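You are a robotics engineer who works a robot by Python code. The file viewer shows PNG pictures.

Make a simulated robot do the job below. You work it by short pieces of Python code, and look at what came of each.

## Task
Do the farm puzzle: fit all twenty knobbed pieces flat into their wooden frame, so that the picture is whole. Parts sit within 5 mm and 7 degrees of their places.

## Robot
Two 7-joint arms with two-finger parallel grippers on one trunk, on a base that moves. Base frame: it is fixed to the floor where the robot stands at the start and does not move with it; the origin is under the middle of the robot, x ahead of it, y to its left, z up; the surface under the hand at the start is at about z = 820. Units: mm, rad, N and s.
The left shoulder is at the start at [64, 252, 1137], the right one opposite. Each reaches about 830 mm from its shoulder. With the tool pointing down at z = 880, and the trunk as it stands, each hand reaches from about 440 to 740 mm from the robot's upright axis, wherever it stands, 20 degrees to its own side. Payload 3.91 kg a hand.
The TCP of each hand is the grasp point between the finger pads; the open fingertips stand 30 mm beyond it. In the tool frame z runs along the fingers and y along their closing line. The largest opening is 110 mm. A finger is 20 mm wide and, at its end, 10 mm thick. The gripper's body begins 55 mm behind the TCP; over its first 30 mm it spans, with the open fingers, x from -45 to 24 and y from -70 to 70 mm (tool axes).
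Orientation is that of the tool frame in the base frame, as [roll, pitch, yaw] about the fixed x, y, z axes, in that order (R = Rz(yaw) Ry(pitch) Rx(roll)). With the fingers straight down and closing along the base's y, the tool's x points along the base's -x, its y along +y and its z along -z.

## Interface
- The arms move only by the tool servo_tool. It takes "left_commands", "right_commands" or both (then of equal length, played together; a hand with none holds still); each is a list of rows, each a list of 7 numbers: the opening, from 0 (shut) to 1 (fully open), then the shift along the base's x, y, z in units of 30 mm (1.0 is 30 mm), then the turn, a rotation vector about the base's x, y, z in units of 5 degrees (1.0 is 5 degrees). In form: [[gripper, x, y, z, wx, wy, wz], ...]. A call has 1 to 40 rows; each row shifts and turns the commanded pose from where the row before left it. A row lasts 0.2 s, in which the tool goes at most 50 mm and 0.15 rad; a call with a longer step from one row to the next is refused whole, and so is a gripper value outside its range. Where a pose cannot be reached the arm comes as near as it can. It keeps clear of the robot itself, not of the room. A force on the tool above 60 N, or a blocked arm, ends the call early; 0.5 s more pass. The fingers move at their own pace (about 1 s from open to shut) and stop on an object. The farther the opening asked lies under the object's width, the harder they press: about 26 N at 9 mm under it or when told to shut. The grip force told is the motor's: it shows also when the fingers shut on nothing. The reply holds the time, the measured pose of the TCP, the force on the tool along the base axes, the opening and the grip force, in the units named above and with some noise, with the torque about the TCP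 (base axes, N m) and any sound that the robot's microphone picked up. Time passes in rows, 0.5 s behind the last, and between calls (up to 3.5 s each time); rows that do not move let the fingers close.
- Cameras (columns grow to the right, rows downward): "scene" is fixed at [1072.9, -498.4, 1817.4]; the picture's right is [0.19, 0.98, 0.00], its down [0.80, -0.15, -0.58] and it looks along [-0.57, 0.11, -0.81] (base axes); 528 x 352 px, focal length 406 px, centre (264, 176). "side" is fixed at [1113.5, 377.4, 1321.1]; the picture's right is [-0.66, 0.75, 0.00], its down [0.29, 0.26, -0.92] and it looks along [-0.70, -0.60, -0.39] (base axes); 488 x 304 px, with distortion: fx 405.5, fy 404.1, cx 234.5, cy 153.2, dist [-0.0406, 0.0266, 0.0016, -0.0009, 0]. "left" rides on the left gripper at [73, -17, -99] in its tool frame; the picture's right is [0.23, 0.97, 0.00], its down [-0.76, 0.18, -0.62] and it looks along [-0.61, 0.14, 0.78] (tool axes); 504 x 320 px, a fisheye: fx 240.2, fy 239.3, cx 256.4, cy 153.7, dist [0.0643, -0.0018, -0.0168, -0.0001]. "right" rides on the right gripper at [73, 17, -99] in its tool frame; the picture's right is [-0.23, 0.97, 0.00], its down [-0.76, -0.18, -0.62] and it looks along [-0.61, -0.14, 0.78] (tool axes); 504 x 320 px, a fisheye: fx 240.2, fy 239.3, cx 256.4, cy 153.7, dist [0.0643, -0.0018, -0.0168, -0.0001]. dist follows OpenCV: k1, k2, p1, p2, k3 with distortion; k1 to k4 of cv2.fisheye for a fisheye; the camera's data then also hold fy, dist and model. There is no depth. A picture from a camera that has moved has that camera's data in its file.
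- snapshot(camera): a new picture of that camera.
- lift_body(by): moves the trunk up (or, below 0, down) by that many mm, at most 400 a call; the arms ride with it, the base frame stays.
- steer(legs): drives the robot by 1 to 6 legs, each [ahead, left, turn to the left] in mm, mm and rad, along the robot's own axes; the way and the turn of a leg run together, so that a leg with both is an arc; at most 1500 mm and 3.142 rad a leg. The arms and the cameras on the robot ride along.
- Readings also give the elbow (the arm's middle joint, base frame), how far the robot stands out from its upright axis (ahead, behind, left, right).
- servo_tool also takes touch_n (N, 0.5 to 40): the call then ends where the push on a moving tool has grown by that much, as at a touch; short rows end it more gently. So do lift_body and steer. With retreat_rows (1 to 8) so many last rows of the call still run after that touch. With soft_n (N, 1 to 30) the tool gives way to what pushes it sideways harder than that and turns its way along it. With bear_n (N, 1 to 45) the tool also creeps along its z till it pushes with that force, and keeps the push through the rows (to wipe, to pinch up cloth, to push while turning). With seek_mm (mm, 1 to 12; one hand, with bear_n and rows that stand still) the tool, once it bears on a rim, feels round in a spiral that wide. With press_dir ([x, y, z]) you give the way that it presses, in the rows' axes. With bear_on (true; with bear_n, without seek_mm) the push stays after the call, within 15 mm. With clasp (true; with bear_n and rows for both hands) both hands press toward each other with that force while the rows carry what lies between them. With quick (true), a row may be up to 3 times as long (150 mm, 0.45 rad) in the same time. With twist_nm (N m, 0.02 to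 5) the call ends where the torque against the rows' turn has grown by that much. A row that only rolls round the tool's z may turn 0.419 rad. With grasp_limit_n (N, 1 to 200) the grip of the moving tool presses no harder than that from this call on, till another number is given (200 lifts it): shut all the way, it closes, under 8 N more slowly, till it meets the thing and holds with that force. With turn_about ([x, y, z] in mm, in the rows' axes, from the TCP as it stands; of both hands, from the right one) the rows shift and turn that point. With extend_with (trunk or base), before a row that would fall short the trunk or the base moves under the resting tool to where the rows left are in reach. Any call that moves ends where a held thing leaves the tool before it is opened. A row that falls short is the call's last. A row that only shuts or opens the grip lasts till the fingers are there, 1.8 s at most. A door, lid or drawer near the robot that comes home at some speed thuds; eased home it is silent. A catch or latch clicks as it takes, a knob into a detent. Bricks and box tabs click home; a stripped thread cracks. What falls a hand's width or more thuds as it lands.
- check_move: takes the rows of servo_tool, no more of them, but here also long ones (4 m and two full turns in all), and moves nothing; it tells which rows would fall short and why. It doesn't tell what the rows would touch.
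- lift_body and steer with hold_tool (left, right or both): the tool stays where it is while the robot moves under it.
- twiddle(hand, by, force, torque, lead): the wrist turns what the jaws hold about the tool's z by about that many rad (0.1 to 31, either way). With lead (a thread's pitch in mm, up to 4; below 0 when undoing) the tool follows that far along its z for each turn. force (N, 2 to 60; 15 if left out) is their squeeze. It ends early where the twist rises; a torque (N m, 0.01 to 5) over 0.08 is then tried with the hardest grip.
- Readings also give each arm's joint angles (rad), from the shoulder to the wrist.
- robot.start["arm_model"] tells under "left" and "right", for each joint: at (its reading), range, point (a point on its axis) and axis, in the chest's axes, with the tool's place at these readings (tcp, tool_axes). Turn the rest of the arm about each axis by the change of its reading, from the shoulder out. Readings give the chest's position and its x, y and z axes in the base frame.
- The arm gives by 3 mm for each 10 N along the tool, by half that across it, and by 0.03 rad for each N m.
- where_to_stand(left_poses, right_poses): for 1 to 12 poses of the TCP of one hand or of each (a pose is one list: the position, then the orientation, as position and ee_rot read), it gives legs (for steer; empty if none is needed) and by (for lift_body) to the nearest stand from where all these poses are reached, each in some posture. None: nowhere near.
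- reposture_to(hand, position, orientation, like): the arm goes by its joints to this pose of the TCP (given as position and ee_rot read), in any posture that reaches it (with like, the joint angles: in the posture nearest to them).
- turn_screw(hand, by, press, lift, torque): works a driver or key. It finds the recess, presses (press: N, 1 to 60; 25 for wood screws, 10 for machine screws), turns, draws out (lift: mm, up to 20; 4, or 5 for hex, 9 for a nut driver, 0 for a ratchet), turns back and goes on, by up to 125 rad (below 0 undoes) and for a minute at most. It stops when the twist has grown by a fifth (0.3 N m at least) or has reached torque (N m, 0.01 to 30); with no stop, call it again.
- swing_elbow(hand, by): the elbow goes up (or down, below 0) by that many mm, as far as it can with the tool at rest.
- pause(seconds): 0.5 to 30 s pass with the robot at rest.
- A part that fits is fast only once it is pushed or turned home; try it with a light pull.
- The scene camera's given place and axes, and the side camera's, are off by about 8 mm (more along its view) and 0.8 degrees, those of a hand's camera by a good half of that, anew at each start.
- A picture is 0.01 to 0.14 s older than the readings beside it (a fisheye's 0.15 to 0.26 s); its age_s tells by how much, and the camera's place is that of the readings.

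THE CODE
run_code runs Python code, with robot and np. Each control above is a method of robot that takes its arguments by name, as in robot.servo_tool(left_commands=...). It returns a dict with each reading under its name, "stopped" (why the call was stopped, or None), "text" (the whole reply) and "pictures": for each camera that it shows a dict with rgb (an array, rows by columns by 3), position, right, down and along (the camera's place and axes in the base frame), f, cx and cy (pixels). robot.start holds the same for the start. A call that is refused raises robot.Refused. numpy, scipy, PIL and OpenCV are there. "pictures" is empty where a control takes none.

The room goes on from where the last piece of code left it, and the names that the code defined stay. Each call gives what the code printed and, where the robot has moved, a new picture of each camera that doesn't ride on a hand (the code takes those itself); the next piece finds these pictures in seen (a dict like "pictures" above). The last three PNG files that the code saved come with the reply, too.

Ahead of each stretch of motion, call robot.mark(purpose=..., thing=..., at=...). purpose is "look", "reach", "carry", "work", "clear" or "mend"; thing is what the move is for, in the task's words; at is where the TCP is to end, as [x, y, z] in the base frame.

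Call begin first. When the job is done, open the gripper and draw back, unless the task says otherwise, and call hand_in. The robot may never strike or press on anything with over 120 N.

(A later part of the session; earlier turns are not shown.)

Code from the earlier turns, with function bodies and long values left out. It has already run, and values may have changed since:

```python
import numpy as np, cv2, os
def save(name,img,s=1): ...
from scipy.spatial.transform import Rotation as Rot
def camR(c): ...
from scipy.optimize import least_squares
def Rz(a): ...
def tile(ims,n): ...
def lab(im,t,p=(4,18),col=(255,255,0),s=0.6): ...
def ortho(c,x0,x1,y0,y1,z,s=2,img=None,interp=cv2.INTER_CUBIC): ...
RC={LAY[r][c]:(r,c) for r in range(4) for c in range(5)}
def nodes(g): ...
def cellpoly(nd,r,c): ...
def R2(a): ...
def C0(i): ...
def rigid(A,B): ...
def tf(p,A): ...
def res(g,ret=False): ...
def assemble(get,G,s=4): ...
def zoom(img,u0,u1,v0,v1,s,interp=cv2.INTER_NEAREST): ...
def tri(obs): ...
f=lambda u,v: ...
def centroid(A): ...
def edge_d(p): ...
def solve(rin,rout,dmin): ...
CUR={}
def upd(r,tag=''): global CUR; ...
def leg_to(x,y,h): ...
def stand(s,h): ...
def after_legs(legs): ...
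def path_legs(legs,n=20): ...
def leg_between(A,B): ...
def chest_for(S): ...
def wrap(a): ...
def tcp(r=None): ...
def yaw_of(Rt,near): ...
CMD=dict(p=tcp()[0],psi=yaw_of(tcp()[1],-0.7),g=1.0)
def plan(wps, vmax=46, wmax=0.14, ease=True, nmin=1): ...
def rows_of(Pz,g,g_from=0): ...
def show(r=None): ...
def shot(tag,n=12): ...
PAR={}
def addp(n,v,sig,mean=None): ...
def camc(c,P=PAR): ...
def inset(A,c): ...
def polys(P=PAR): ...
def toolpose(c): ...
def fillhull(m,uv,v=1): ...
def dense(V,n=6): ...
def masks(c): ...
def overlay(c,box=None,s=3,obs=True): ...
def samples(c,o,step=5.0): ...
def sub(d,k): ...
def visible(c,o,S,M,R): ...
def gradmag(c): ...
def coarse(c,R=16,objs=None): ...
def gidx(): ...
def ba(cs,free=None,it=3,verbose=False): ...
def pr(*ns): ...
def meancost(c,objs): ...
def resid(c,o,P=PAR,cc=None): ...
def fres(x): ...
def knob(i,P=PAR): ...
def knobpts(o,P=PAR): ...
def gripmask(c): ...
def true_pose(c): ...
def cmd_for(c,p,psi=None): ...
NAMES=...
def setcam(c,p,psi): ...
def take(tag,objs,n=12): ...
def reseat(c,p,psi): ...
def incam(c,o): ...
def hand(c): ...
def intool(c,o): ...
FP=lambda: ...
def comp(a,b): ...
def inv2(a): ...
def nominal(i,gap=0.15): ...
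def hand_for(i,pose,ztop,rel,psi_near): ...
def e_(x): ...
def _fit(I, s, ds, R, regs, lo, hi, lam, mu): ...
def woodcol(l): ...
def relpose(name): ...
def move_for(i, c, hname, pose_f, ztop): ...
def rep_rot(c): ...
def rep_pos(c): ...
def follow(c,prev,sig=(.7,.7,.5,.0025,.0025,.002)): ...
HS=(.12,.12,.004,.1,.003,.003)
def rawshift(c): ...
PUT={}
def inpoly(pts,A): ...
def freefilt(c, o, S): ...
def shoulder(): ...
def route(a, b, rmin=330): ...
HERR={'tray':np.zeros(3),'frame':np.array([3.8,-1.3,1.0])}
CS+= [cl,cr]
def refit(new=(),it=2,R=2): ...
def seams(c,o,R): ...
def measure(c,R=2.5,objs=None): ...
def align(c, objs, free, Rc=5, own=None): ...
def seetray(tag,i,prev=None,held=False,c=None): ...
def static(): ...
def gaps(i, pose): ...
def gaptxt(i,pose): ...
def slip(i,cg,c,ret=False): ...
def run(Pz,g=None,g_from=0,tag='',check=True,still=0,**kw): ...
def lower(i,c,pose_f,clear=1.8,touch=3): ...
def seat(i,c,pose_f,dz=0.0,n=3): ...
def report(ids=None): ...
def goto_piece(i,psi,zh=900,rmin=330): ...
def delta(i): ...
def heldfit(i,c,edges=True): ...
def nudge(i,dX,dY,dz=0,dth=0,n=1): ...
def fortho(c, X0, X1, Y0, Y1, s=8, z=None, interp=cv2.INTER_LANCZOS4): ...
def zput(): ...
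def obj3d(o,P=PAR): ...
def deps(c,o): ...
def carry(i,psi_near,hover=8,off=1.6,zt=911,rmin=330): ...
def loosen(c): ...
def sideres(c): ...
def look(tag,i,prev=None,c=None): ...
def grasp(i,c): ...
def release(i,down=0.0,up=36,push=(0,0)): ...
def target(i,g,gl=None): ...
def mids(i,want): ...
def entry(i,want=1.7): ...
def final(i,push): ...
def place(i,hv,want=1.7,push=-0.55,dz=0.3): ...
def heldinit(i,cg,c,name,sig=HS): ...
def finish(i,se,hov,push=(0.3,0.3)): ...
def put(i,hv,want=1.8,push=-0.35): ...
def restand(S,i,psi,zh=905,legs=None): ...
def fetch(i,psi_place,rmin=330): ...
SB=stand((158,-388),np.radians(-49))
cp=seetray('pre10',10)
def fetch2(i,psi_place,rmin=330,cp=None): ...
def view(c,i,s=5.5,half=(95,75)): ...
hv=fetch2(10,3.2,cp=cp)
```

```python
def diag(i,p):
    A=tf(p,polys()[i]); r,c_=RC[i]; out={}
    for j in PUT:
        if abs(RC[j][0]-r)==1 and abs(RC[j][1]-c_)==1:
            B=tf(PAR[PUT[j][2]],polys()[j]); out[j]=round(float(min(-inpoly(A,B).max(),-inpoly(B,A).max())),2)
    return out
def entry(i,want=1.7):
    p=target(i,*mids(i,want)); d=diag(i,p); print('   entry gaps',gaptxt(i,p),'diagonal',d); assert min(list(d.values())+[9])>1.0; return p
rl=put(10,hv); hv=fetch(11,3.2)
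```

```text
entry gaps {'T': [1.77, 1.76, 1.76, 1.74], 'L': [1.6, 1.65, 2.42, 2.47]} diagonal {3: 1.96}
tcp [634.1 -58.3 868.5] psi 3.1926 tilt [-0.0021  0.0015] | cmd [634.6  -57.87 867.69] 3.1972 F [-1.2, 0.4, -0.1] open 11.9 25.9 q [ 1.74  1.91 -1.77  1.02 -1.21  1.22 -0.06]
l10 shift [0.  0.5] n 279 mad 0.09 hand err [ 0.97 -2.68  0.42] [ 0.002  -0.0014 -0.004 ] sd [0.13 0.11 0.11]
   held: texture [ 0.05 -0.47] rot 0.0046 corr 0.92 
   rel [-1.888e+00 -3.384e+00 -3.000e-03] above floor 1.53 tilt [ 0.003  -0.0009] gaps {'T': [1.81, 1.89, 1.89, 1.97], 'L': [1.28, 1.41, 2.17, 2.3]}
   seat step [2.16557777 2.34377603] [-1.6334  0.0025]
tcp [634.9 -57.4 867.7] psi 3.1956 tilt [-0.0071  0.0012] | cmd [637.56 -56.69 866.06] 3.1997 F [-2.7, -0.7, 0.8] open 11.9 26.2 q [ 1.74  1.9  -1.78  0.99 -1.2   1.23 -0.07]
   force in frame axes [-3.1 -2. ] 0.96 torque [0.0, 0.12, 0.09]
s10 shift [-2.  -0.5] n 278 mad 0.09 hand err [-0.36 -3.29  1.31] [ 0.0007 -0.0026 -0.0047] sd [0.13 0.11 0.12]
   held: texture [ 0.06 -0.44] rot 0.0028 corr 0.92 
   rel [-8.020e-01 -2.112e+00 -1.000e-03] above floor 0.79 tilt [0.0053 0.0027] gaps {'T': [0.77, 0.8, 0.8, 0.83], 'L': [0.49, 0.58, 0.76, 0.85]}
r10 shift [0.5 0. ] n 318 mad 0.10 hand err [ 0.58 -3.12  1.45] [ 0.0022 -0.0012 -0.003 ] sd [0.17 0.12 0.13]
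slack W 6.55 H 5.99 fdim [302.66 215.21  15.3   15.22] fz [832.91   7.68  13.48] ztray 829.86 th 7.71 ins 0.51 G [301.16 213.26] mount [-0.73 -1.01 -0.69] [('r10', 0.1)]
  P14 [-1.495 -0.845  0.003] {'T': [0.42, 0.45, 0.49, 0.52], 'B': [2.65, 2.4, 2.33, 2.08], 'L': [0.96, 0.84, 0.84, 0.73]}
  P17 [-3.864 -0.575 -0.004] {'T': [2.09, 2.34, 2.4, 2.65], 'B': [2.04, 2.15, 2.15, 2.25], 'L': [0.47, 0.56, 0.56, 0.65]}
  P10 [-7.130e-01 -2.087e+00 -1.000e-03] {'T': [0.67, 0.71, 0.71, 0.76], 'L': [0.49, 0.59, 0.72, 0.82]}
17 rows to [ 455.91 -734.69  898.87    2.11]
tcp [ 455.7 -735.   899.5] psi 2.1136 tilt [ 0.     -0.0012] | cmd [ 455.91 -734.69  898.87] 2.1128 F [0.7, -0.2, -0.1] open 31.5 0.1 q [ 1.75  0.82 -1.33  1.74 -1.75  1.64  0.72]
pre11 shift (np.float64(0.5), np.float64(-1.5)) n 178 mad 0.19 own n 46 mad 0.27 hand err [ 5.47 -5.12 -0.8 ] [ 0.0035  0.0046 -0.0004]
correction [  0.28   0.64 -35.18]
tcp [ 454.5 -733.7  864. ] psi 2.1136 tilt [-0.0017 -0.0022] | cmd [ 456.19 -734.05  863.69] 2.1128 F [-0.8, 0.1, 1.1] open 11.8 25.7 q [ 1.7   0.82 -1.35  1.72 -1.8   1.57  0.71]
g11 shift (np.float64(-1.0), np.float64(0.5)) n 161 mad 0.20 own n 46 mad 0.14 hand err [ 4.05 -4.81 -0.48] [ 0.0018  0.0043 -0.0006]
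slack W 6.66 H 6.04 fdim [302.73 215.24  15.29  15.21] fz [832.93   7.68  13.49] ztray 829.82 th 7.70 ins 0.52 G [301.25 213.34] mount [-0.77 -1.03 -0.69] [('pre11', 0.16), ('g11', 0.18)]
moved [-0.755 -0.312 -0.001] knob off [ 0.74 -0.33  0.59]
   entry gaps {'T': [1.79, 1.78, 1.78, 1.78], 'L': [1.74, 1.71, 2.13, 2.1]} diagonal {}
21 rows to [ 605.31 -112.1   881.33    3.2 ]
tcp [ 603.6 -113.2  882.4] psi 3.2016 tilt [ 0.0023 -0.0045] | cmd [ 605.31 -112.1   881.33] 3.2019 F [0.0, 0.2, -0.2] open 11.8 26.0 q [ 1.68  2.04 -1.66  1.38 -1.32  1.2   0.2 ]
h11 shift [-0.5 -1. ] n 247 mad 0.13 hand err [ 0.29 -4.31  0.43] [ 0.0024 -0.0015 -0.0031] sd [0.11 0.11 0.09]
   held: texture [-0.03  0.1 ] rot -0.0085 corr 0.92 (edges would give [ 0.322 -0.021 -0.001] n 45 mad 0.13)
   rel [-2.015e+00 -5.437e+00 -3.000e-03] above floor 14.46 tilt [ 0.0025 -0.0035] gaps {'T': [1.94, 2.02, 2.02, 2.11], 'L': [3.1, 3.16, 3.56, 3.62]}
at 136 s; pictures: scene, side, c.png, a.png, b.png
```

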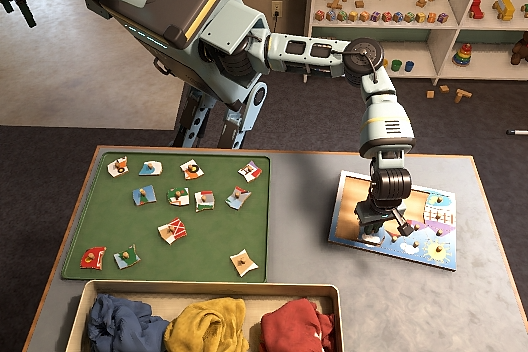

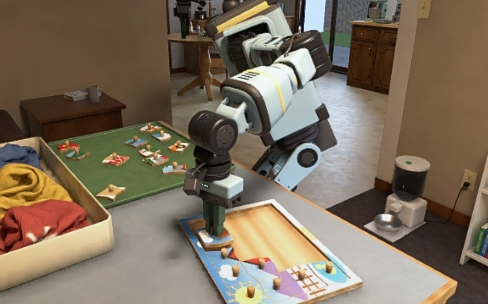

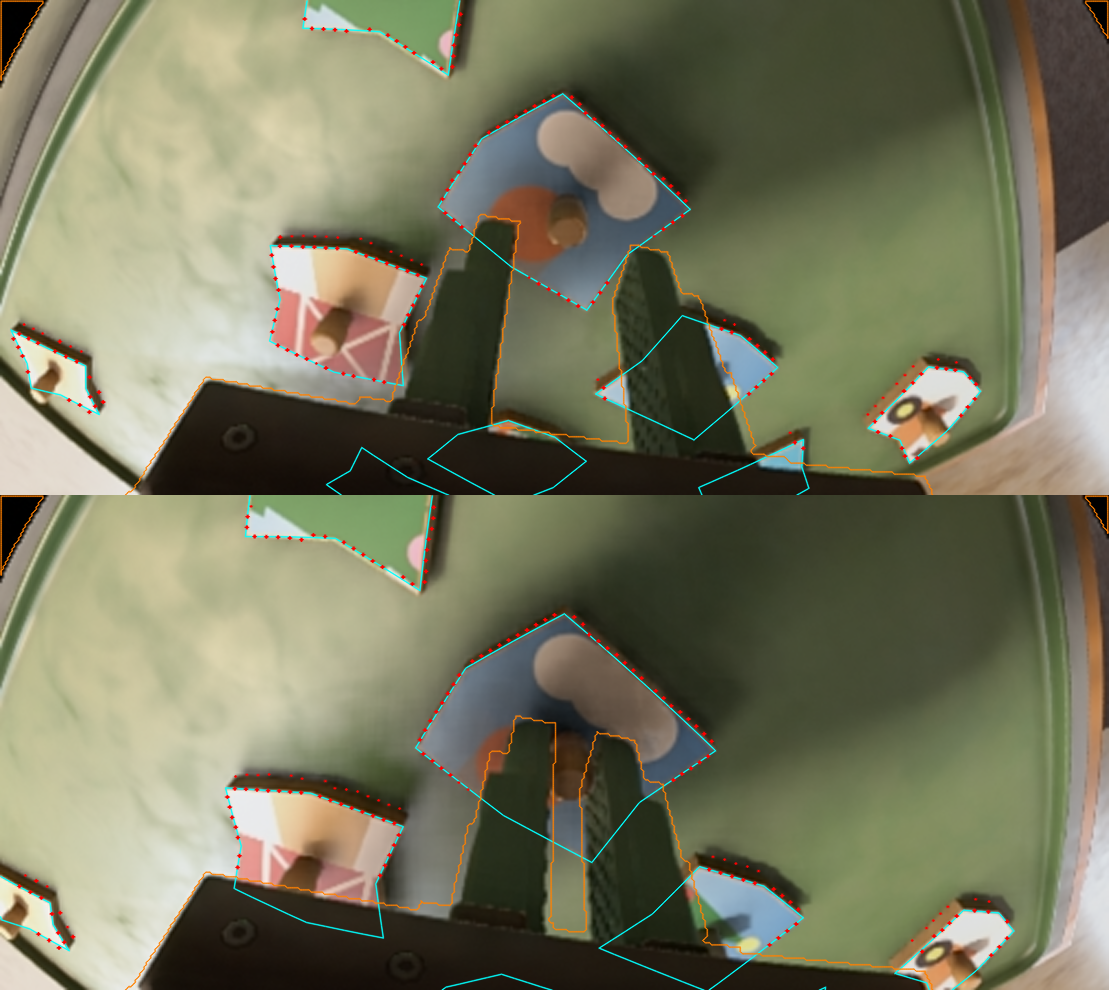

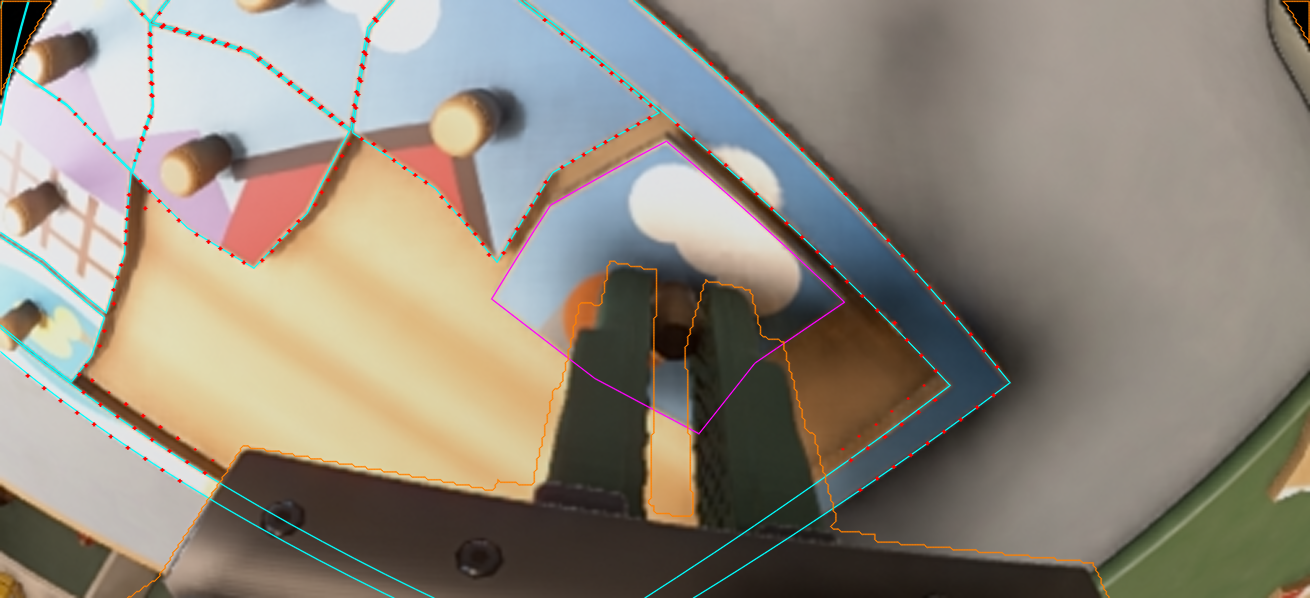

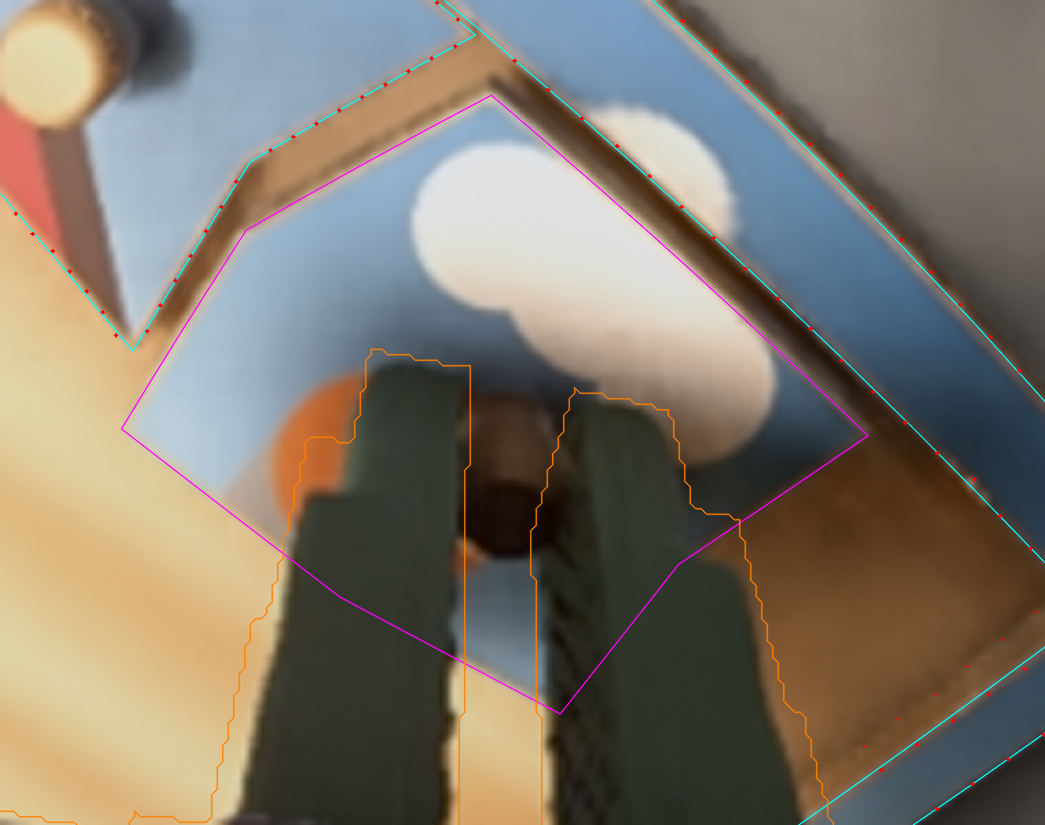

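```python
rl=put(11,hv); hv=fetch(6,3.3)
```

```text
entry gaps {'T': [1.79, 1.78, 1.78, 1.78], 'L': [1.74, 1.71, 2.13, 2.1]} diagonal {}
tcp [ 603.5 -111.6  869.4] psi 3.2016 tilt [ 0.0023 -0.0045] | cmd [ 606.16 -110.87  869.07] 3.2049 F [-0.5, 0.3, -0.5] open 11.8 25.8 q [ 1.68  2.03 -1.7   1.36 -1.3   1.16  0.19]
l11 shift [-1.   1.5] n 235 mad 0.11 hand err [-0.24 -3.68  0.41] [ 0.0023  0.0008 -0.0021] sd [0.13 0.14 0.1 ]
   held: texture [-0.03  0.1 ] rot -0.0078 corr 0.93 
   rel [-2.547e+00 -3.679e+00 -2.000e-03] above floor 2.17 tilt [ 0.0016 -0.0026] gaps {'T': [2.49, 2.56, 2.56, 2.62], 'L': [1.31, 1.36, 2.09, 2.14]}
   seat step [2.82940239 1.68872146] [-2.2749e+00  1.8000e-03]
tcp [ 606.4 -110.9  866.5] psi 3.2016 tilt [ 0.0002 -0.0026] | cmd [ 609.44 -110.57  866.8 ] 3.2067 F [-2.1, -0.1, 0.4] open 11.8 26.0 q [ 1.68  2.01 -1.71  1.35 -1.3   1.16  0.18]
   force in frame axes [-1.8 -1.1] 0.55 torque [-0.04, 0.07, -0.03]
s11 shift [-1.5  1. ] n 240 mad 0.11 hand err [-1.5  -3.48  0.38] [ 0.0024 -0.0001 -0.005 ] sd [0.13 0.14 0.1 ]
   held: texture [-0.03  0.1 ] rot -0.0068 corr 0.92 
   rel [-1.029 -2.37  -0.003] above floor -0.14 tilt [ 0.002  -0.0003] gaps {'T': [0.95, 1.04, 1.04, 1.13], 'L': [0.14, 0.21, 0.33, 0.4]}
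r11 shift [0.5 0.5] n 275 mad 0.11 hand err [-0.29 -3.87  1.67] [ 0.0031 -0.001  -0.0046] sd [0.15 0.14 0.11]
slack W 7.02 H 6.12 fdim [303.01 215.25  15.28  15.23] fz [832.9    7.65  13.39] ztray 829.87 th 7.70 ins 0.56 G [301.54 213.57] mount [-0.76 -1.05 -0.7 ] [('r11', 0.1)]
  P17 [-4.013e+00 -6.240e-01 -4.000e-03] {'T': [2.18, 2.43, 2.49, 2.75], 'B': [2.01, 2.13, 2.13, 2.24], 'L': [0.51, 0.61, 0.61, 0.71]}
  P10 [-6.900e-01 -2.101e+00 -2.000e-03] {'T': [0.64, 0.69, 0.69, 0.74], 'R': [0.39, 0.35, 0.34, 0.3], 'L': [0.5, 0.6, 0.69, 0.79]}
  P11 [-0.742 -2.433 -0.003] {'T': [0.67, 0.75, 0.75, 0.84], 'L': [0.3, 0.34, 0.35, 0.39]}
20 rows to [ 3.5894e+02 -7.1159e+02  9.0080e+02  7.9000e-01]
tcp [ 356.  -712.9  902.5] psi 0.7876 tilt [ 0.0018 -0.0004] | cmd [ 358.94 -711.59  900.8 ] 0.7906 F [0.7, 0.3, 0.7] open 31.7 0.0 q [ 1.75  0.81 -1.36  2.06 -1.75  1.66 -0.27]
pre6 shift (np.float64(-5.5), np.float64(0.0)) n 177 mad 0.13 own n 41 mad 0.10 hand err [ 0.26 -6.33  1.17] [ 0.0061 -0.0035 -0.0047]
correction [  4.55   0.5  -39.11]
tcp [ 360.5 -712.9  862.4] psi 0.7876 tilt [0.0011 0.0003] | cmd [ 363.49 -711.09  861.69] 0.7906 F [0.0, 0.3, 0.3] open 11.6 25.7 q [ 1.68  0.81 -1.4   2.03 -1.83  1.6  -0.3 ]
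g6 shift (np.float64(1.0), np.float64(-1.0)) n 182 mad 0.15 own n 40 mad 0.14 hand err [ 0.88 -6.19  0.05] [ 0.0032 -0.0011 -0.0028]
slack W 7.03 H 6.12 fdim [303.04 215.26  15.28  15.23] fz [832.94   7.65  13.39] ztray 829.89 th 7.69 ins 0.55 G [301.55 213.57] mount [-0.73 -1.07 -0.72] [('pre6', 0.11), ('g6', 0.12)]
moved [ 0.29  -0.188  0.003] knob off [ 0.31 -0.06 -1.11]
   entry gaps {'T': [1.79, 1.79, 1.79, 1.79], 'R': [2.2, 2.2, 2.2, 2.2], 'L': [2.2, 2.1, 2.44, 2.34]} diagonal {}
25 rows to [ 580.06 -166.    880.26    3.3 ]
tcp [ 579.  -166.   880.9] psi 3.2976 tilt [-0.0011  0.0004] | cmd [ 580.06 -166.    880.26] 3.2997 F [-0.2, -0.3, 0.0] open 11.6 26.0 q [ 1.65  2.09 -1.63  1.62 -1.39  1.17  0.51]
h6 shift [-1.5  0.5] n 140 mad 0.15 hand err [-0.66 -3.77  0.93] [ 0.0004  0.0005 -0.0031] sd [0.13 0.17 0.11]
   held: texture [-0.02 -0.07] rot 0.0018 corr 0.96 (edges would give [ 0.245  0.25  -0.001] n 40 mad 0.05)
   rel [-3.131e+00 -5.020e+00 -2.000e-03] above floor 15.59 tilt [0.0022 0.0004] gaps {'T': [3.09, 3.14, 3.14, 3.19], 'R': [1.96, 2.02, 2.02, 2.07], 'L': [2.06, 2.02, 2.77, 2.73]}
at 153 s; pictures: scene, side, c.png, a.png, b.png
```

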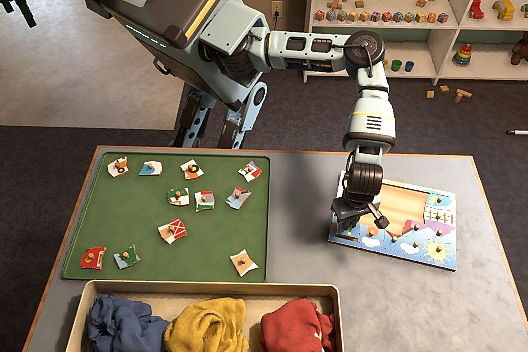

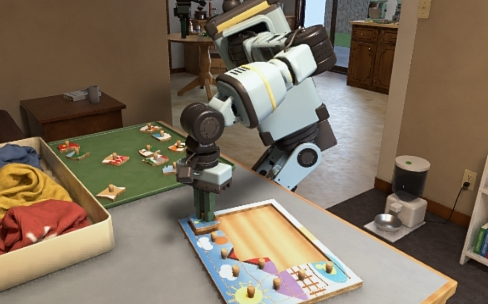

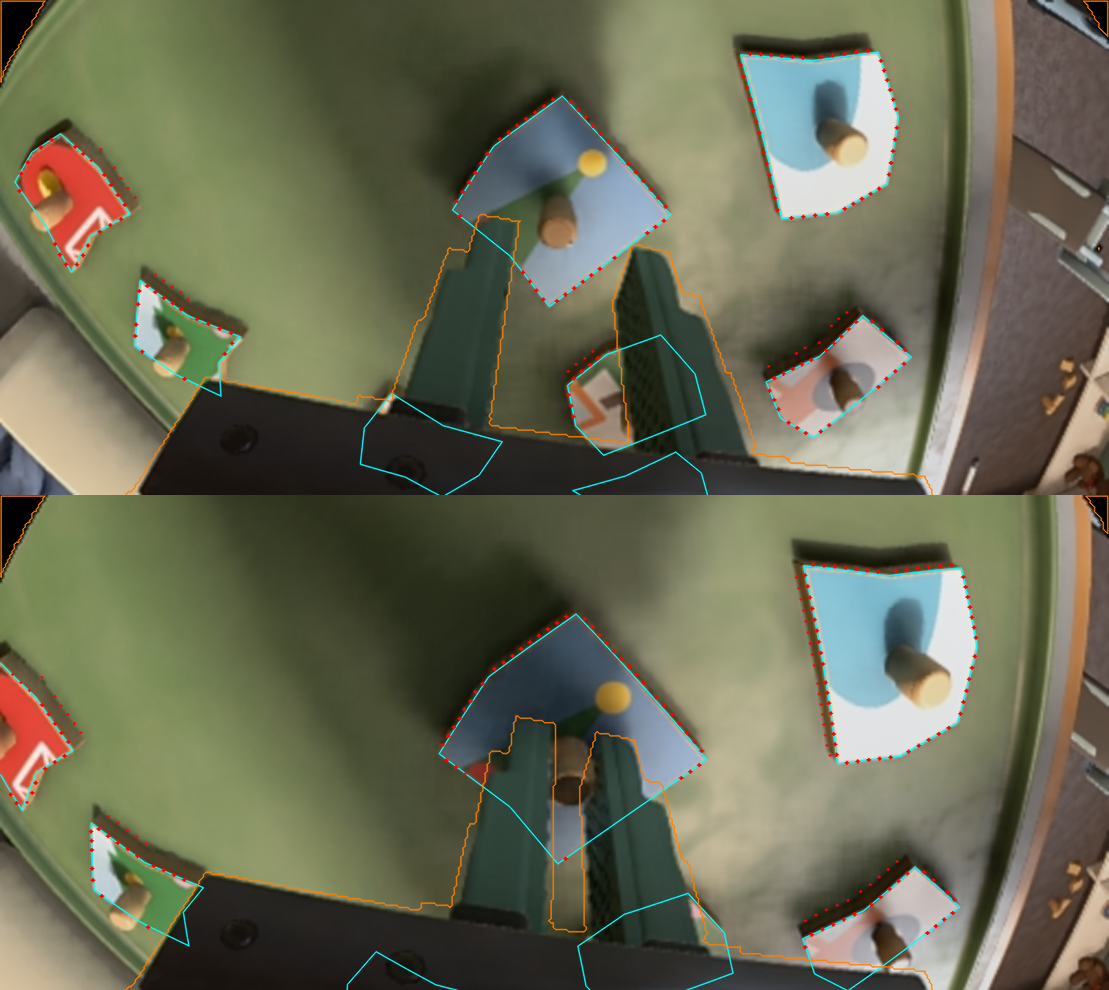

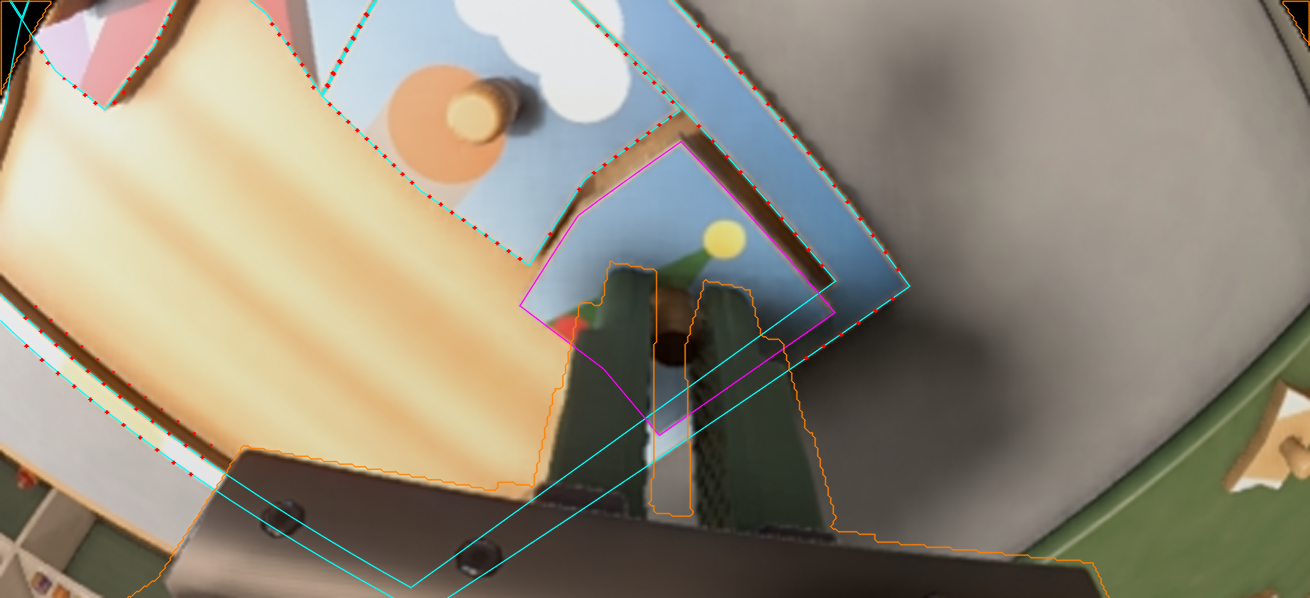

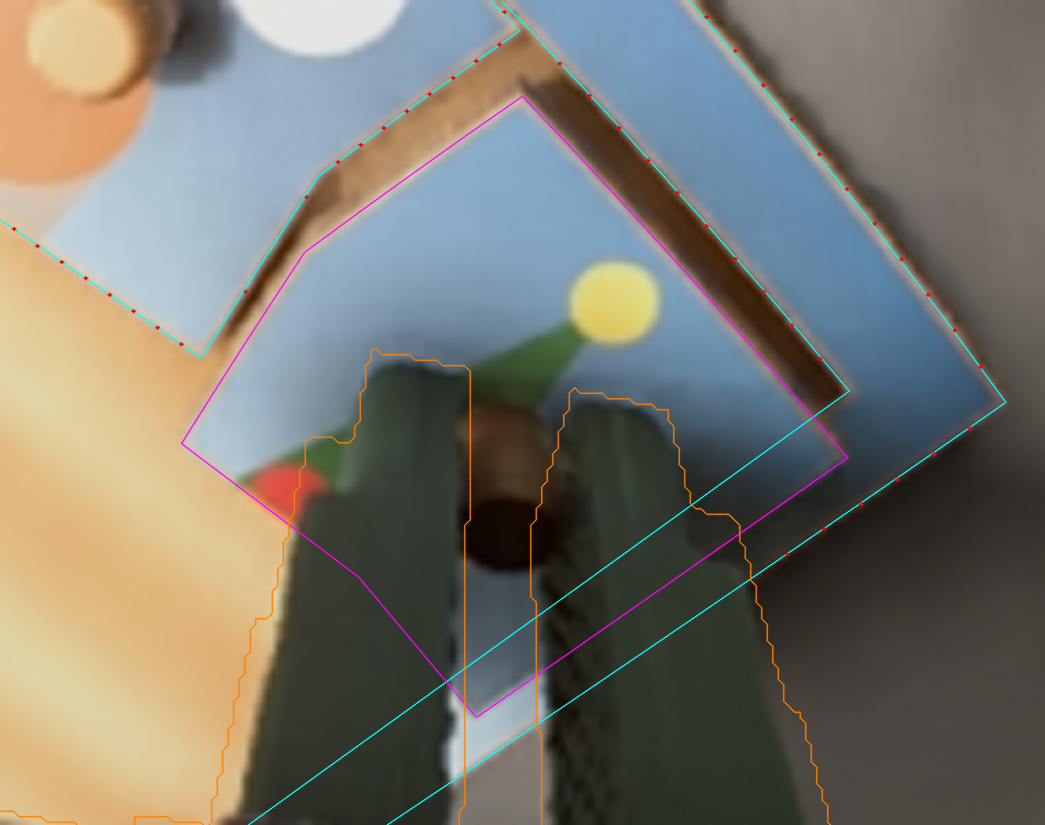

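```python
rl=put(6,hv); HERR['tray']=np.array([4.5,-4.5,0.]); HERR['frame']=np.array([0.7,-3,0.8]); hv=fetch(15,3.2)
```

```text
entry gaps {'T': [1.79, 1.79, 1.79, 1.79], 'R': [2.2, 2.2, 2.2, 2.2], 'L': [2.2, 2.1, 2.44, 2.34]} diagonal {}
tcp [ 580.2 -167.3  867.9] psi 3.2976 tilt [-0.0011  0.0004] | cmd [ 581.35 -166.41  866.87] 3.3015 F [0.0, -0.1, -0.4] open 11.6 25.6 q [ 1.64  2.06 -1.66  1.61 -1.39  1.13  0.51]
l6 shift [1. 0.] n 133 mad 0.12 hand err [ 0.13 -4.24  0.67] [ 0.0028 -0.0007 -0.0048] sd [0.15 0.21 0.1 ]
   held: texture [-0.02 -0.07] rot 0.0018 corr 0.96 
   rel [-8.670e-01 -4.877e+00 -3.000e-03] above floor 1.95 tilt [ 0.0034 -0.0003] gaps {'T': [0.78, 0.88, 0.88, 0.98], 'R': [2.06, 2.16, 2.16, 2.27], 'L': [2.36, 2.36, 2.36, 2.37]}
   seat step [1.17112035 0.59798059] [-2.0515  0.0026]
tcp [ 581.3 -166.   865.8] psi 3.2976 tilt [-0.0011  0.0004] | cmd [ 582.67 -166.38  864.82] 3.3041 F [0.1, 0.1, 0.1] open 11.6 25.8 q [ 1.64  2.06 -1.67  1.6  -1.38  1.12  0.51]
   force in frame axes [-0.3 -0.1] -0.21 torque [0.0, 0.0, 0.02]
s6 shift [-0.5  1.5] n 137 mad 0.11 hand err [-0.65 -3.34  0.55] [ 0.0025 -0.0015 -0.0057] sd [0.15 0.2  0.1 ]
   held: texture [-0.03 -0.06] rot 0.0019 corr 0.96 
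   rel [-8.270e-01 -3.802e+00 -3.000e-03] above floor -0.23 tilt [0.0035 0.0004] gaps {'T': [0.75, 0.84, 0.84, 0.92], 'R': [3.15, 3.24, 3.24, 3.33], 'L': [1.33, 1.32, 1.29, 1.29]}
r6 shift [-0.5 -2. ] n 199 mad 0.12 hand err [-0.91 -5.36  1.43] [ 0.0012 -0.0016 -0.0048] sd [0.14 0.15 0.11]
slack W 7.14 H 6.14 fdim [303.09 215.25  15.28  15.25] fz [832.92   7.59  13.23] ztray 829.91 th 7.70 ins 0.56 G [301.58 213.61] mount [-0.73 -1.07 -0.73] [('r6', 0.1)]
  P10 [-6.580e-01 -2.104e+00 -1.000e-03] {'T': [0.61, 0.66, 0.66, 0.7], 'R': [0.37, 0.4, 0.38, 0.41], 'L': [0.5, 0.59, 0.67, 0.76]}
  P11 [-0.655 -2.473 -0.   ] {'T': [0.64, 0.66, 0.66, 0.67], 'R': [1.26, 1.14, 1.18, 1.05], 'L': [0.41, 0.38, 0.4, 0.37]}
  P6 [-0.691 -3.631 -0.005] {'T': [0.57, 0.71, 0.71, 0.84], 'R': [3.39, 3.53, 3.53, 3.67], 'L': [1.06, 1.18, 1.14, 1.26]}
17 rows to [ 535.4  -848.65  900.      1.95]
tcp [ 534.6 -849.8  900.1] psi 1.9486 tilt [-0.002  -0.0019] | cmd [ 535.4  -848.65  900.  ] 1.9516 F [0.1, -0.1, 0.2] open 31.6 0.1 q [ 1.87  0.43 -1.34  0.96 -1.79  1.61  0.18]
pre15 shift (np.float64(-0.5), np.float64(-1.0)) n 58 mad 0.10 own n 40 mad 0.08 hand err [ 4.2  -6.56  0.97] [ 0.0044  0.0028 -0.0014]
correction [  0.64   1.17 -38.13]
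tcp [ 535.2 -847.8  863. ] psi 1.9486 tilt [-0.002  -0.0019] | cmd [ 536.04 -847.48  861.87] 1.9516 F [0.9, -0.3, 0.1] open 11.8 25.9 q [ 1.82  0.42 -1.35  0.93 -1.81  1.54  0.16]
g15 shift (np.float64(0.0), np.float64(1.5)) n 58 mad 0.09 own n 39 mad 0.09 hand err [ 4.72 -7.27  1.41] [ 0.0034  0.0015 -0.0013]
slack W 7.13 H 6.15 fdim [303.08 215.23  15.28  15.25] fz [832.94   7.59  13.22] ztray 829.89 th 7.71 ins 0.56 G [301.57 213.58] mount [-0.76 -1.06 -0.74] [('pre15', 0.09), ('g15', 0.09)]
moved [ 0.622 -0.137  0.002] knob off [-0.67 -0.03  0.62]
   entry gaps {'T': [2.05, 2.04, 1.72, 1.71], 'L': [1.92, 2.1, 1.64, 1.82]} diagonal {5: 2.91, 11: 1.66}
25 rows to [586.51 -36.05 881.66   3.2 ]
tcp [584.7 -35.3 883.6] psi 3.1956 tilt [-0.0041  0.0014] | cmd [586.51 -36.05 881.66] 3.1988 F [-0.1, -0.1, 0.2] open 11.8 26.4 q [ 1.74  2.08 -1.76  1.2  -1.25  1.22 -0.04]
h15 shift [-1.   0.5] n 340 mad 0.11 hand err [-0.08 -2.52  2.11] [ 0.0026  0.0006 -0.0031] sd [0.12 0.08 0.08]
   held: texture [0.11 0.03] rot -0.0026 corr 0.91 (edges would give [-0.08  -0.114  0.002] n 34 mad 0.12)
   rel [-3.943 -2.954 -0.004] above floor 16.42 tilt [0.0036 0.0041] gaps {'T': [3.24, 3.3, 2.91, 2.97], 'L': [2.18, 2.45, 1.66, 1.93]}
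at 169 s; pictures: scene, side, c.png, a.png, b.png
```

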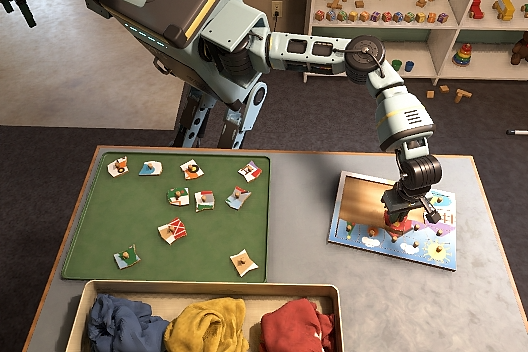

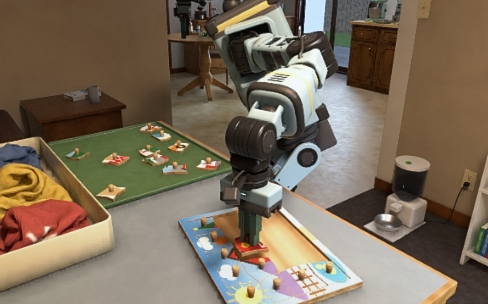

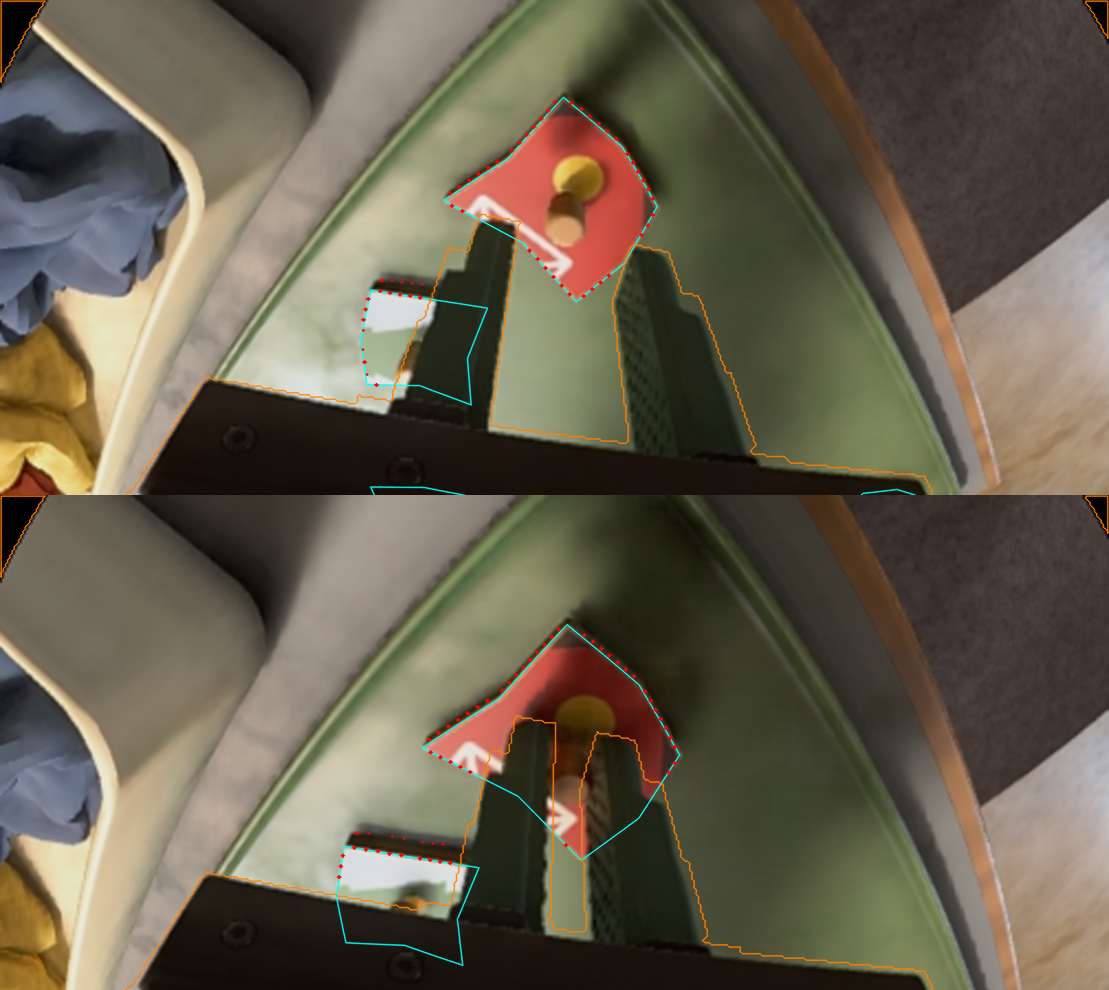

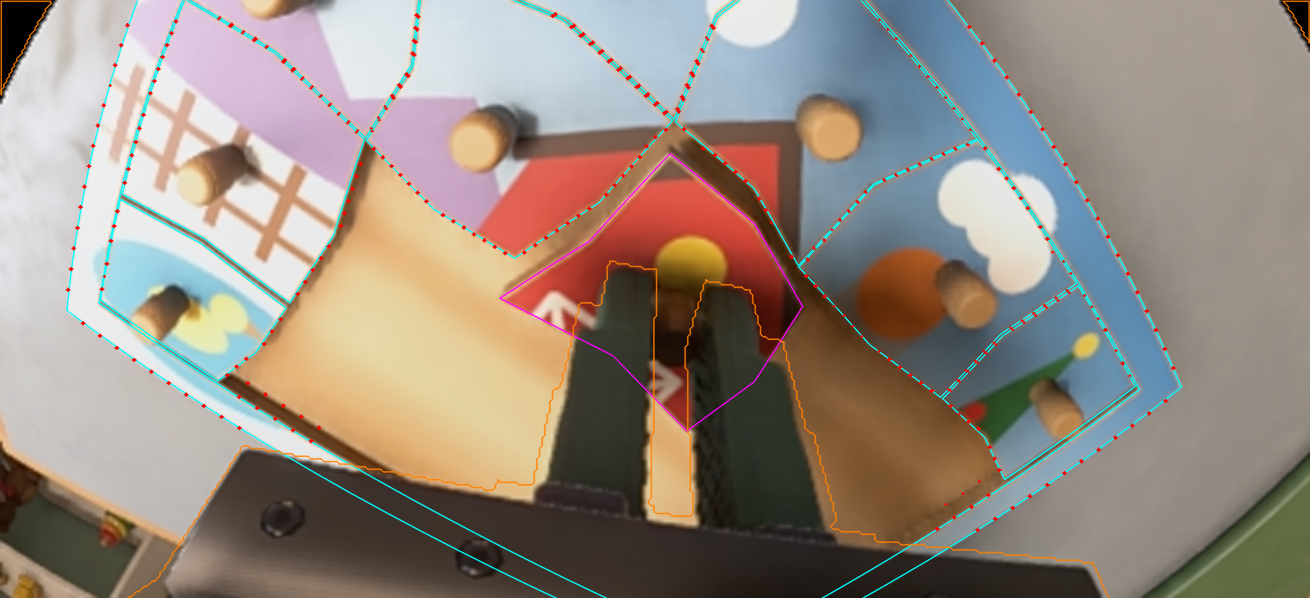

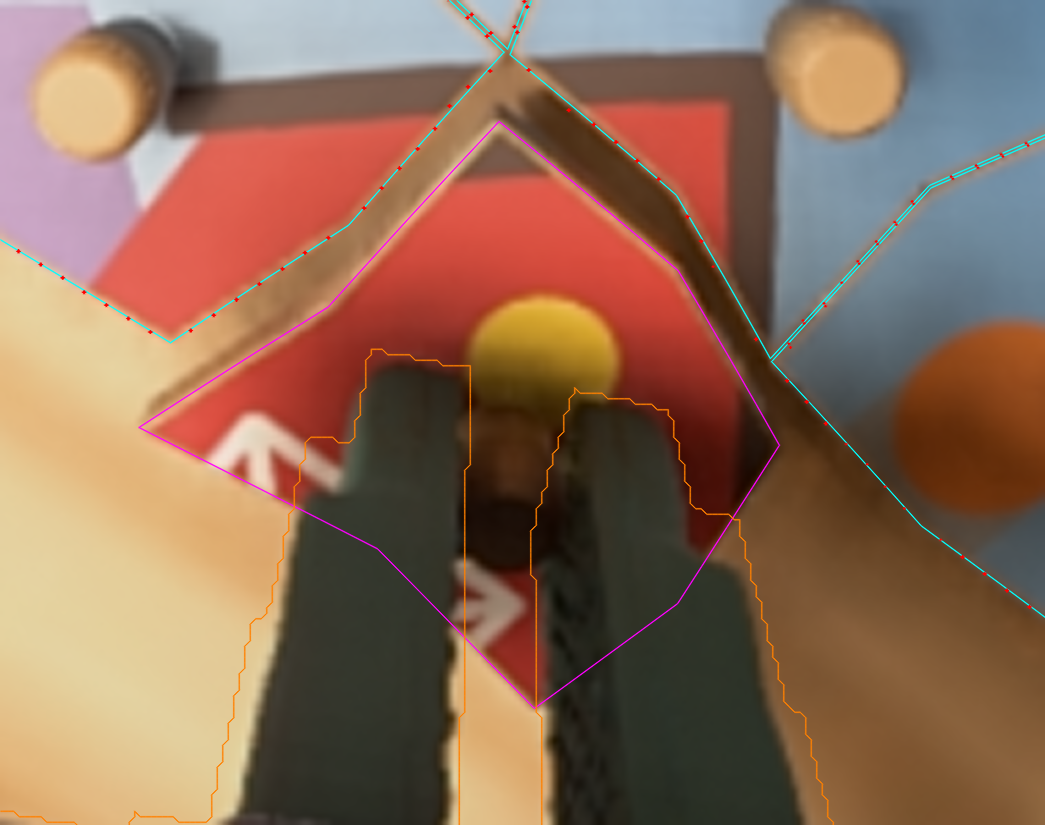

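```python
rl=put(15,hv)
```

```text
entry gaps {'T': [2.05, 2.04, 1.72, 1.71], 'L': [1.92, 2.1, 1.64, 1.82]} diagonal {5: 2.91, 11: 1.66}
tcp [586.6 -37.8 868.9] psi 3.1956 tilt [-0.0041  0.0014] | cmd [587.65 -36.58 867.44] 3.2018 F [-0.6, -0.6, -1.1] open 11.8 25.5 q [ 1.75  2.06 -1.81  1.19 -1.24  1.18 -0.04]
l15 shift [-0.5 -2. ] n 334 mad 0.10 hand err [-0.81 -3.86  1.  ] [ 0.001  -0.0014 -0.0044] sd [0.11 0.07 0.07]
   held: texture [0.11 0.01] rot -0.0024 corr 0.91 
   rel [-2.749e+00 -4.468e+00 -4.000e-03] above floor 1.09 tilt [0.0041 0.0037] gaps {'T': [2.07, 2.13, 1.33, 1.39], 'L': [3.29, 3.56, 3.16, 3.43]}
   seat step [2.50010822 3.34661628] [-1.1899  0.0051]
tcp [587.1 -35.6 868.1] psi 3.1986 tilt [-0.006  -0.0009] | cmd [591.35 -34.64 866.25] 3.2068 F [-2.0, -0.2, 1.1] open 11.8 26.2 q [ 1.75  2.05 -1.81  1.17 -1.24  1.18 -0.05]
   force in frame axes [-1.8 -1.4] 1.77 torque [-0.01, 0.05, 0.03]
s15 shift [-1.  0.] n 333 mad 0.10 hand err [-1.94 -4.21  1.76] [ 0.0015 -0.0024 -0.0037] sd [0.11 0.07 0.07]
   held: texture [0.12 0.02] rot -0.0023 corr 0.92 
   rel [-1.183 -1.967 -0.003] above floor 0.66 tilt [0.0039 0.0059] gaps {'T': [0.49, 0.53, 0.55, 0.59], 'L': [0.48, 0.73, 0.65, 0.89]}
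r15 shift [0.5 0.5] n 368 mad 0.14 hand err [-1.34 -3.61  1.38] [ 0.0015  0.0004 -0.0036] sd [0.13 0.1  0.09]
slack W 7.33 H 6.20 fdim [303.22 215.23  15.29  15.26] fz [832.93   7.58  13.19] ztray 829.91 th 7.70 ins 0.58 G [301.66 213.65] mount [-0.75 -1.07 -0.74] [('r15', 0.12)]
  P11 [-0.665 -2.543 -0.   ] {'T': [0.65, 0.67, 0.67, 0.68], 'R': [1.39, 1.22, 1.29, 1.13], 'L': [0.48, 0.44, 0.46, 0.43]}
  P6 [-0.659 -3.798 -0.006] {'T': [0.5, 0.68, 0.68, 0.85], 'R': [3.37, 3.56, 3.56, 3.74], 'L': [1.13, 1.29, 1.22, 1.38]}
  P15 [-1.163e+00 -2.544e+00  1.000e-03] {'T': [0.6, 0.52, 0.42, 0.34], 'L': [1.14, 1.26, 1.18, 1.3]}
at 174 s; pictures: scene, side, a.png, b.png, d.png
```

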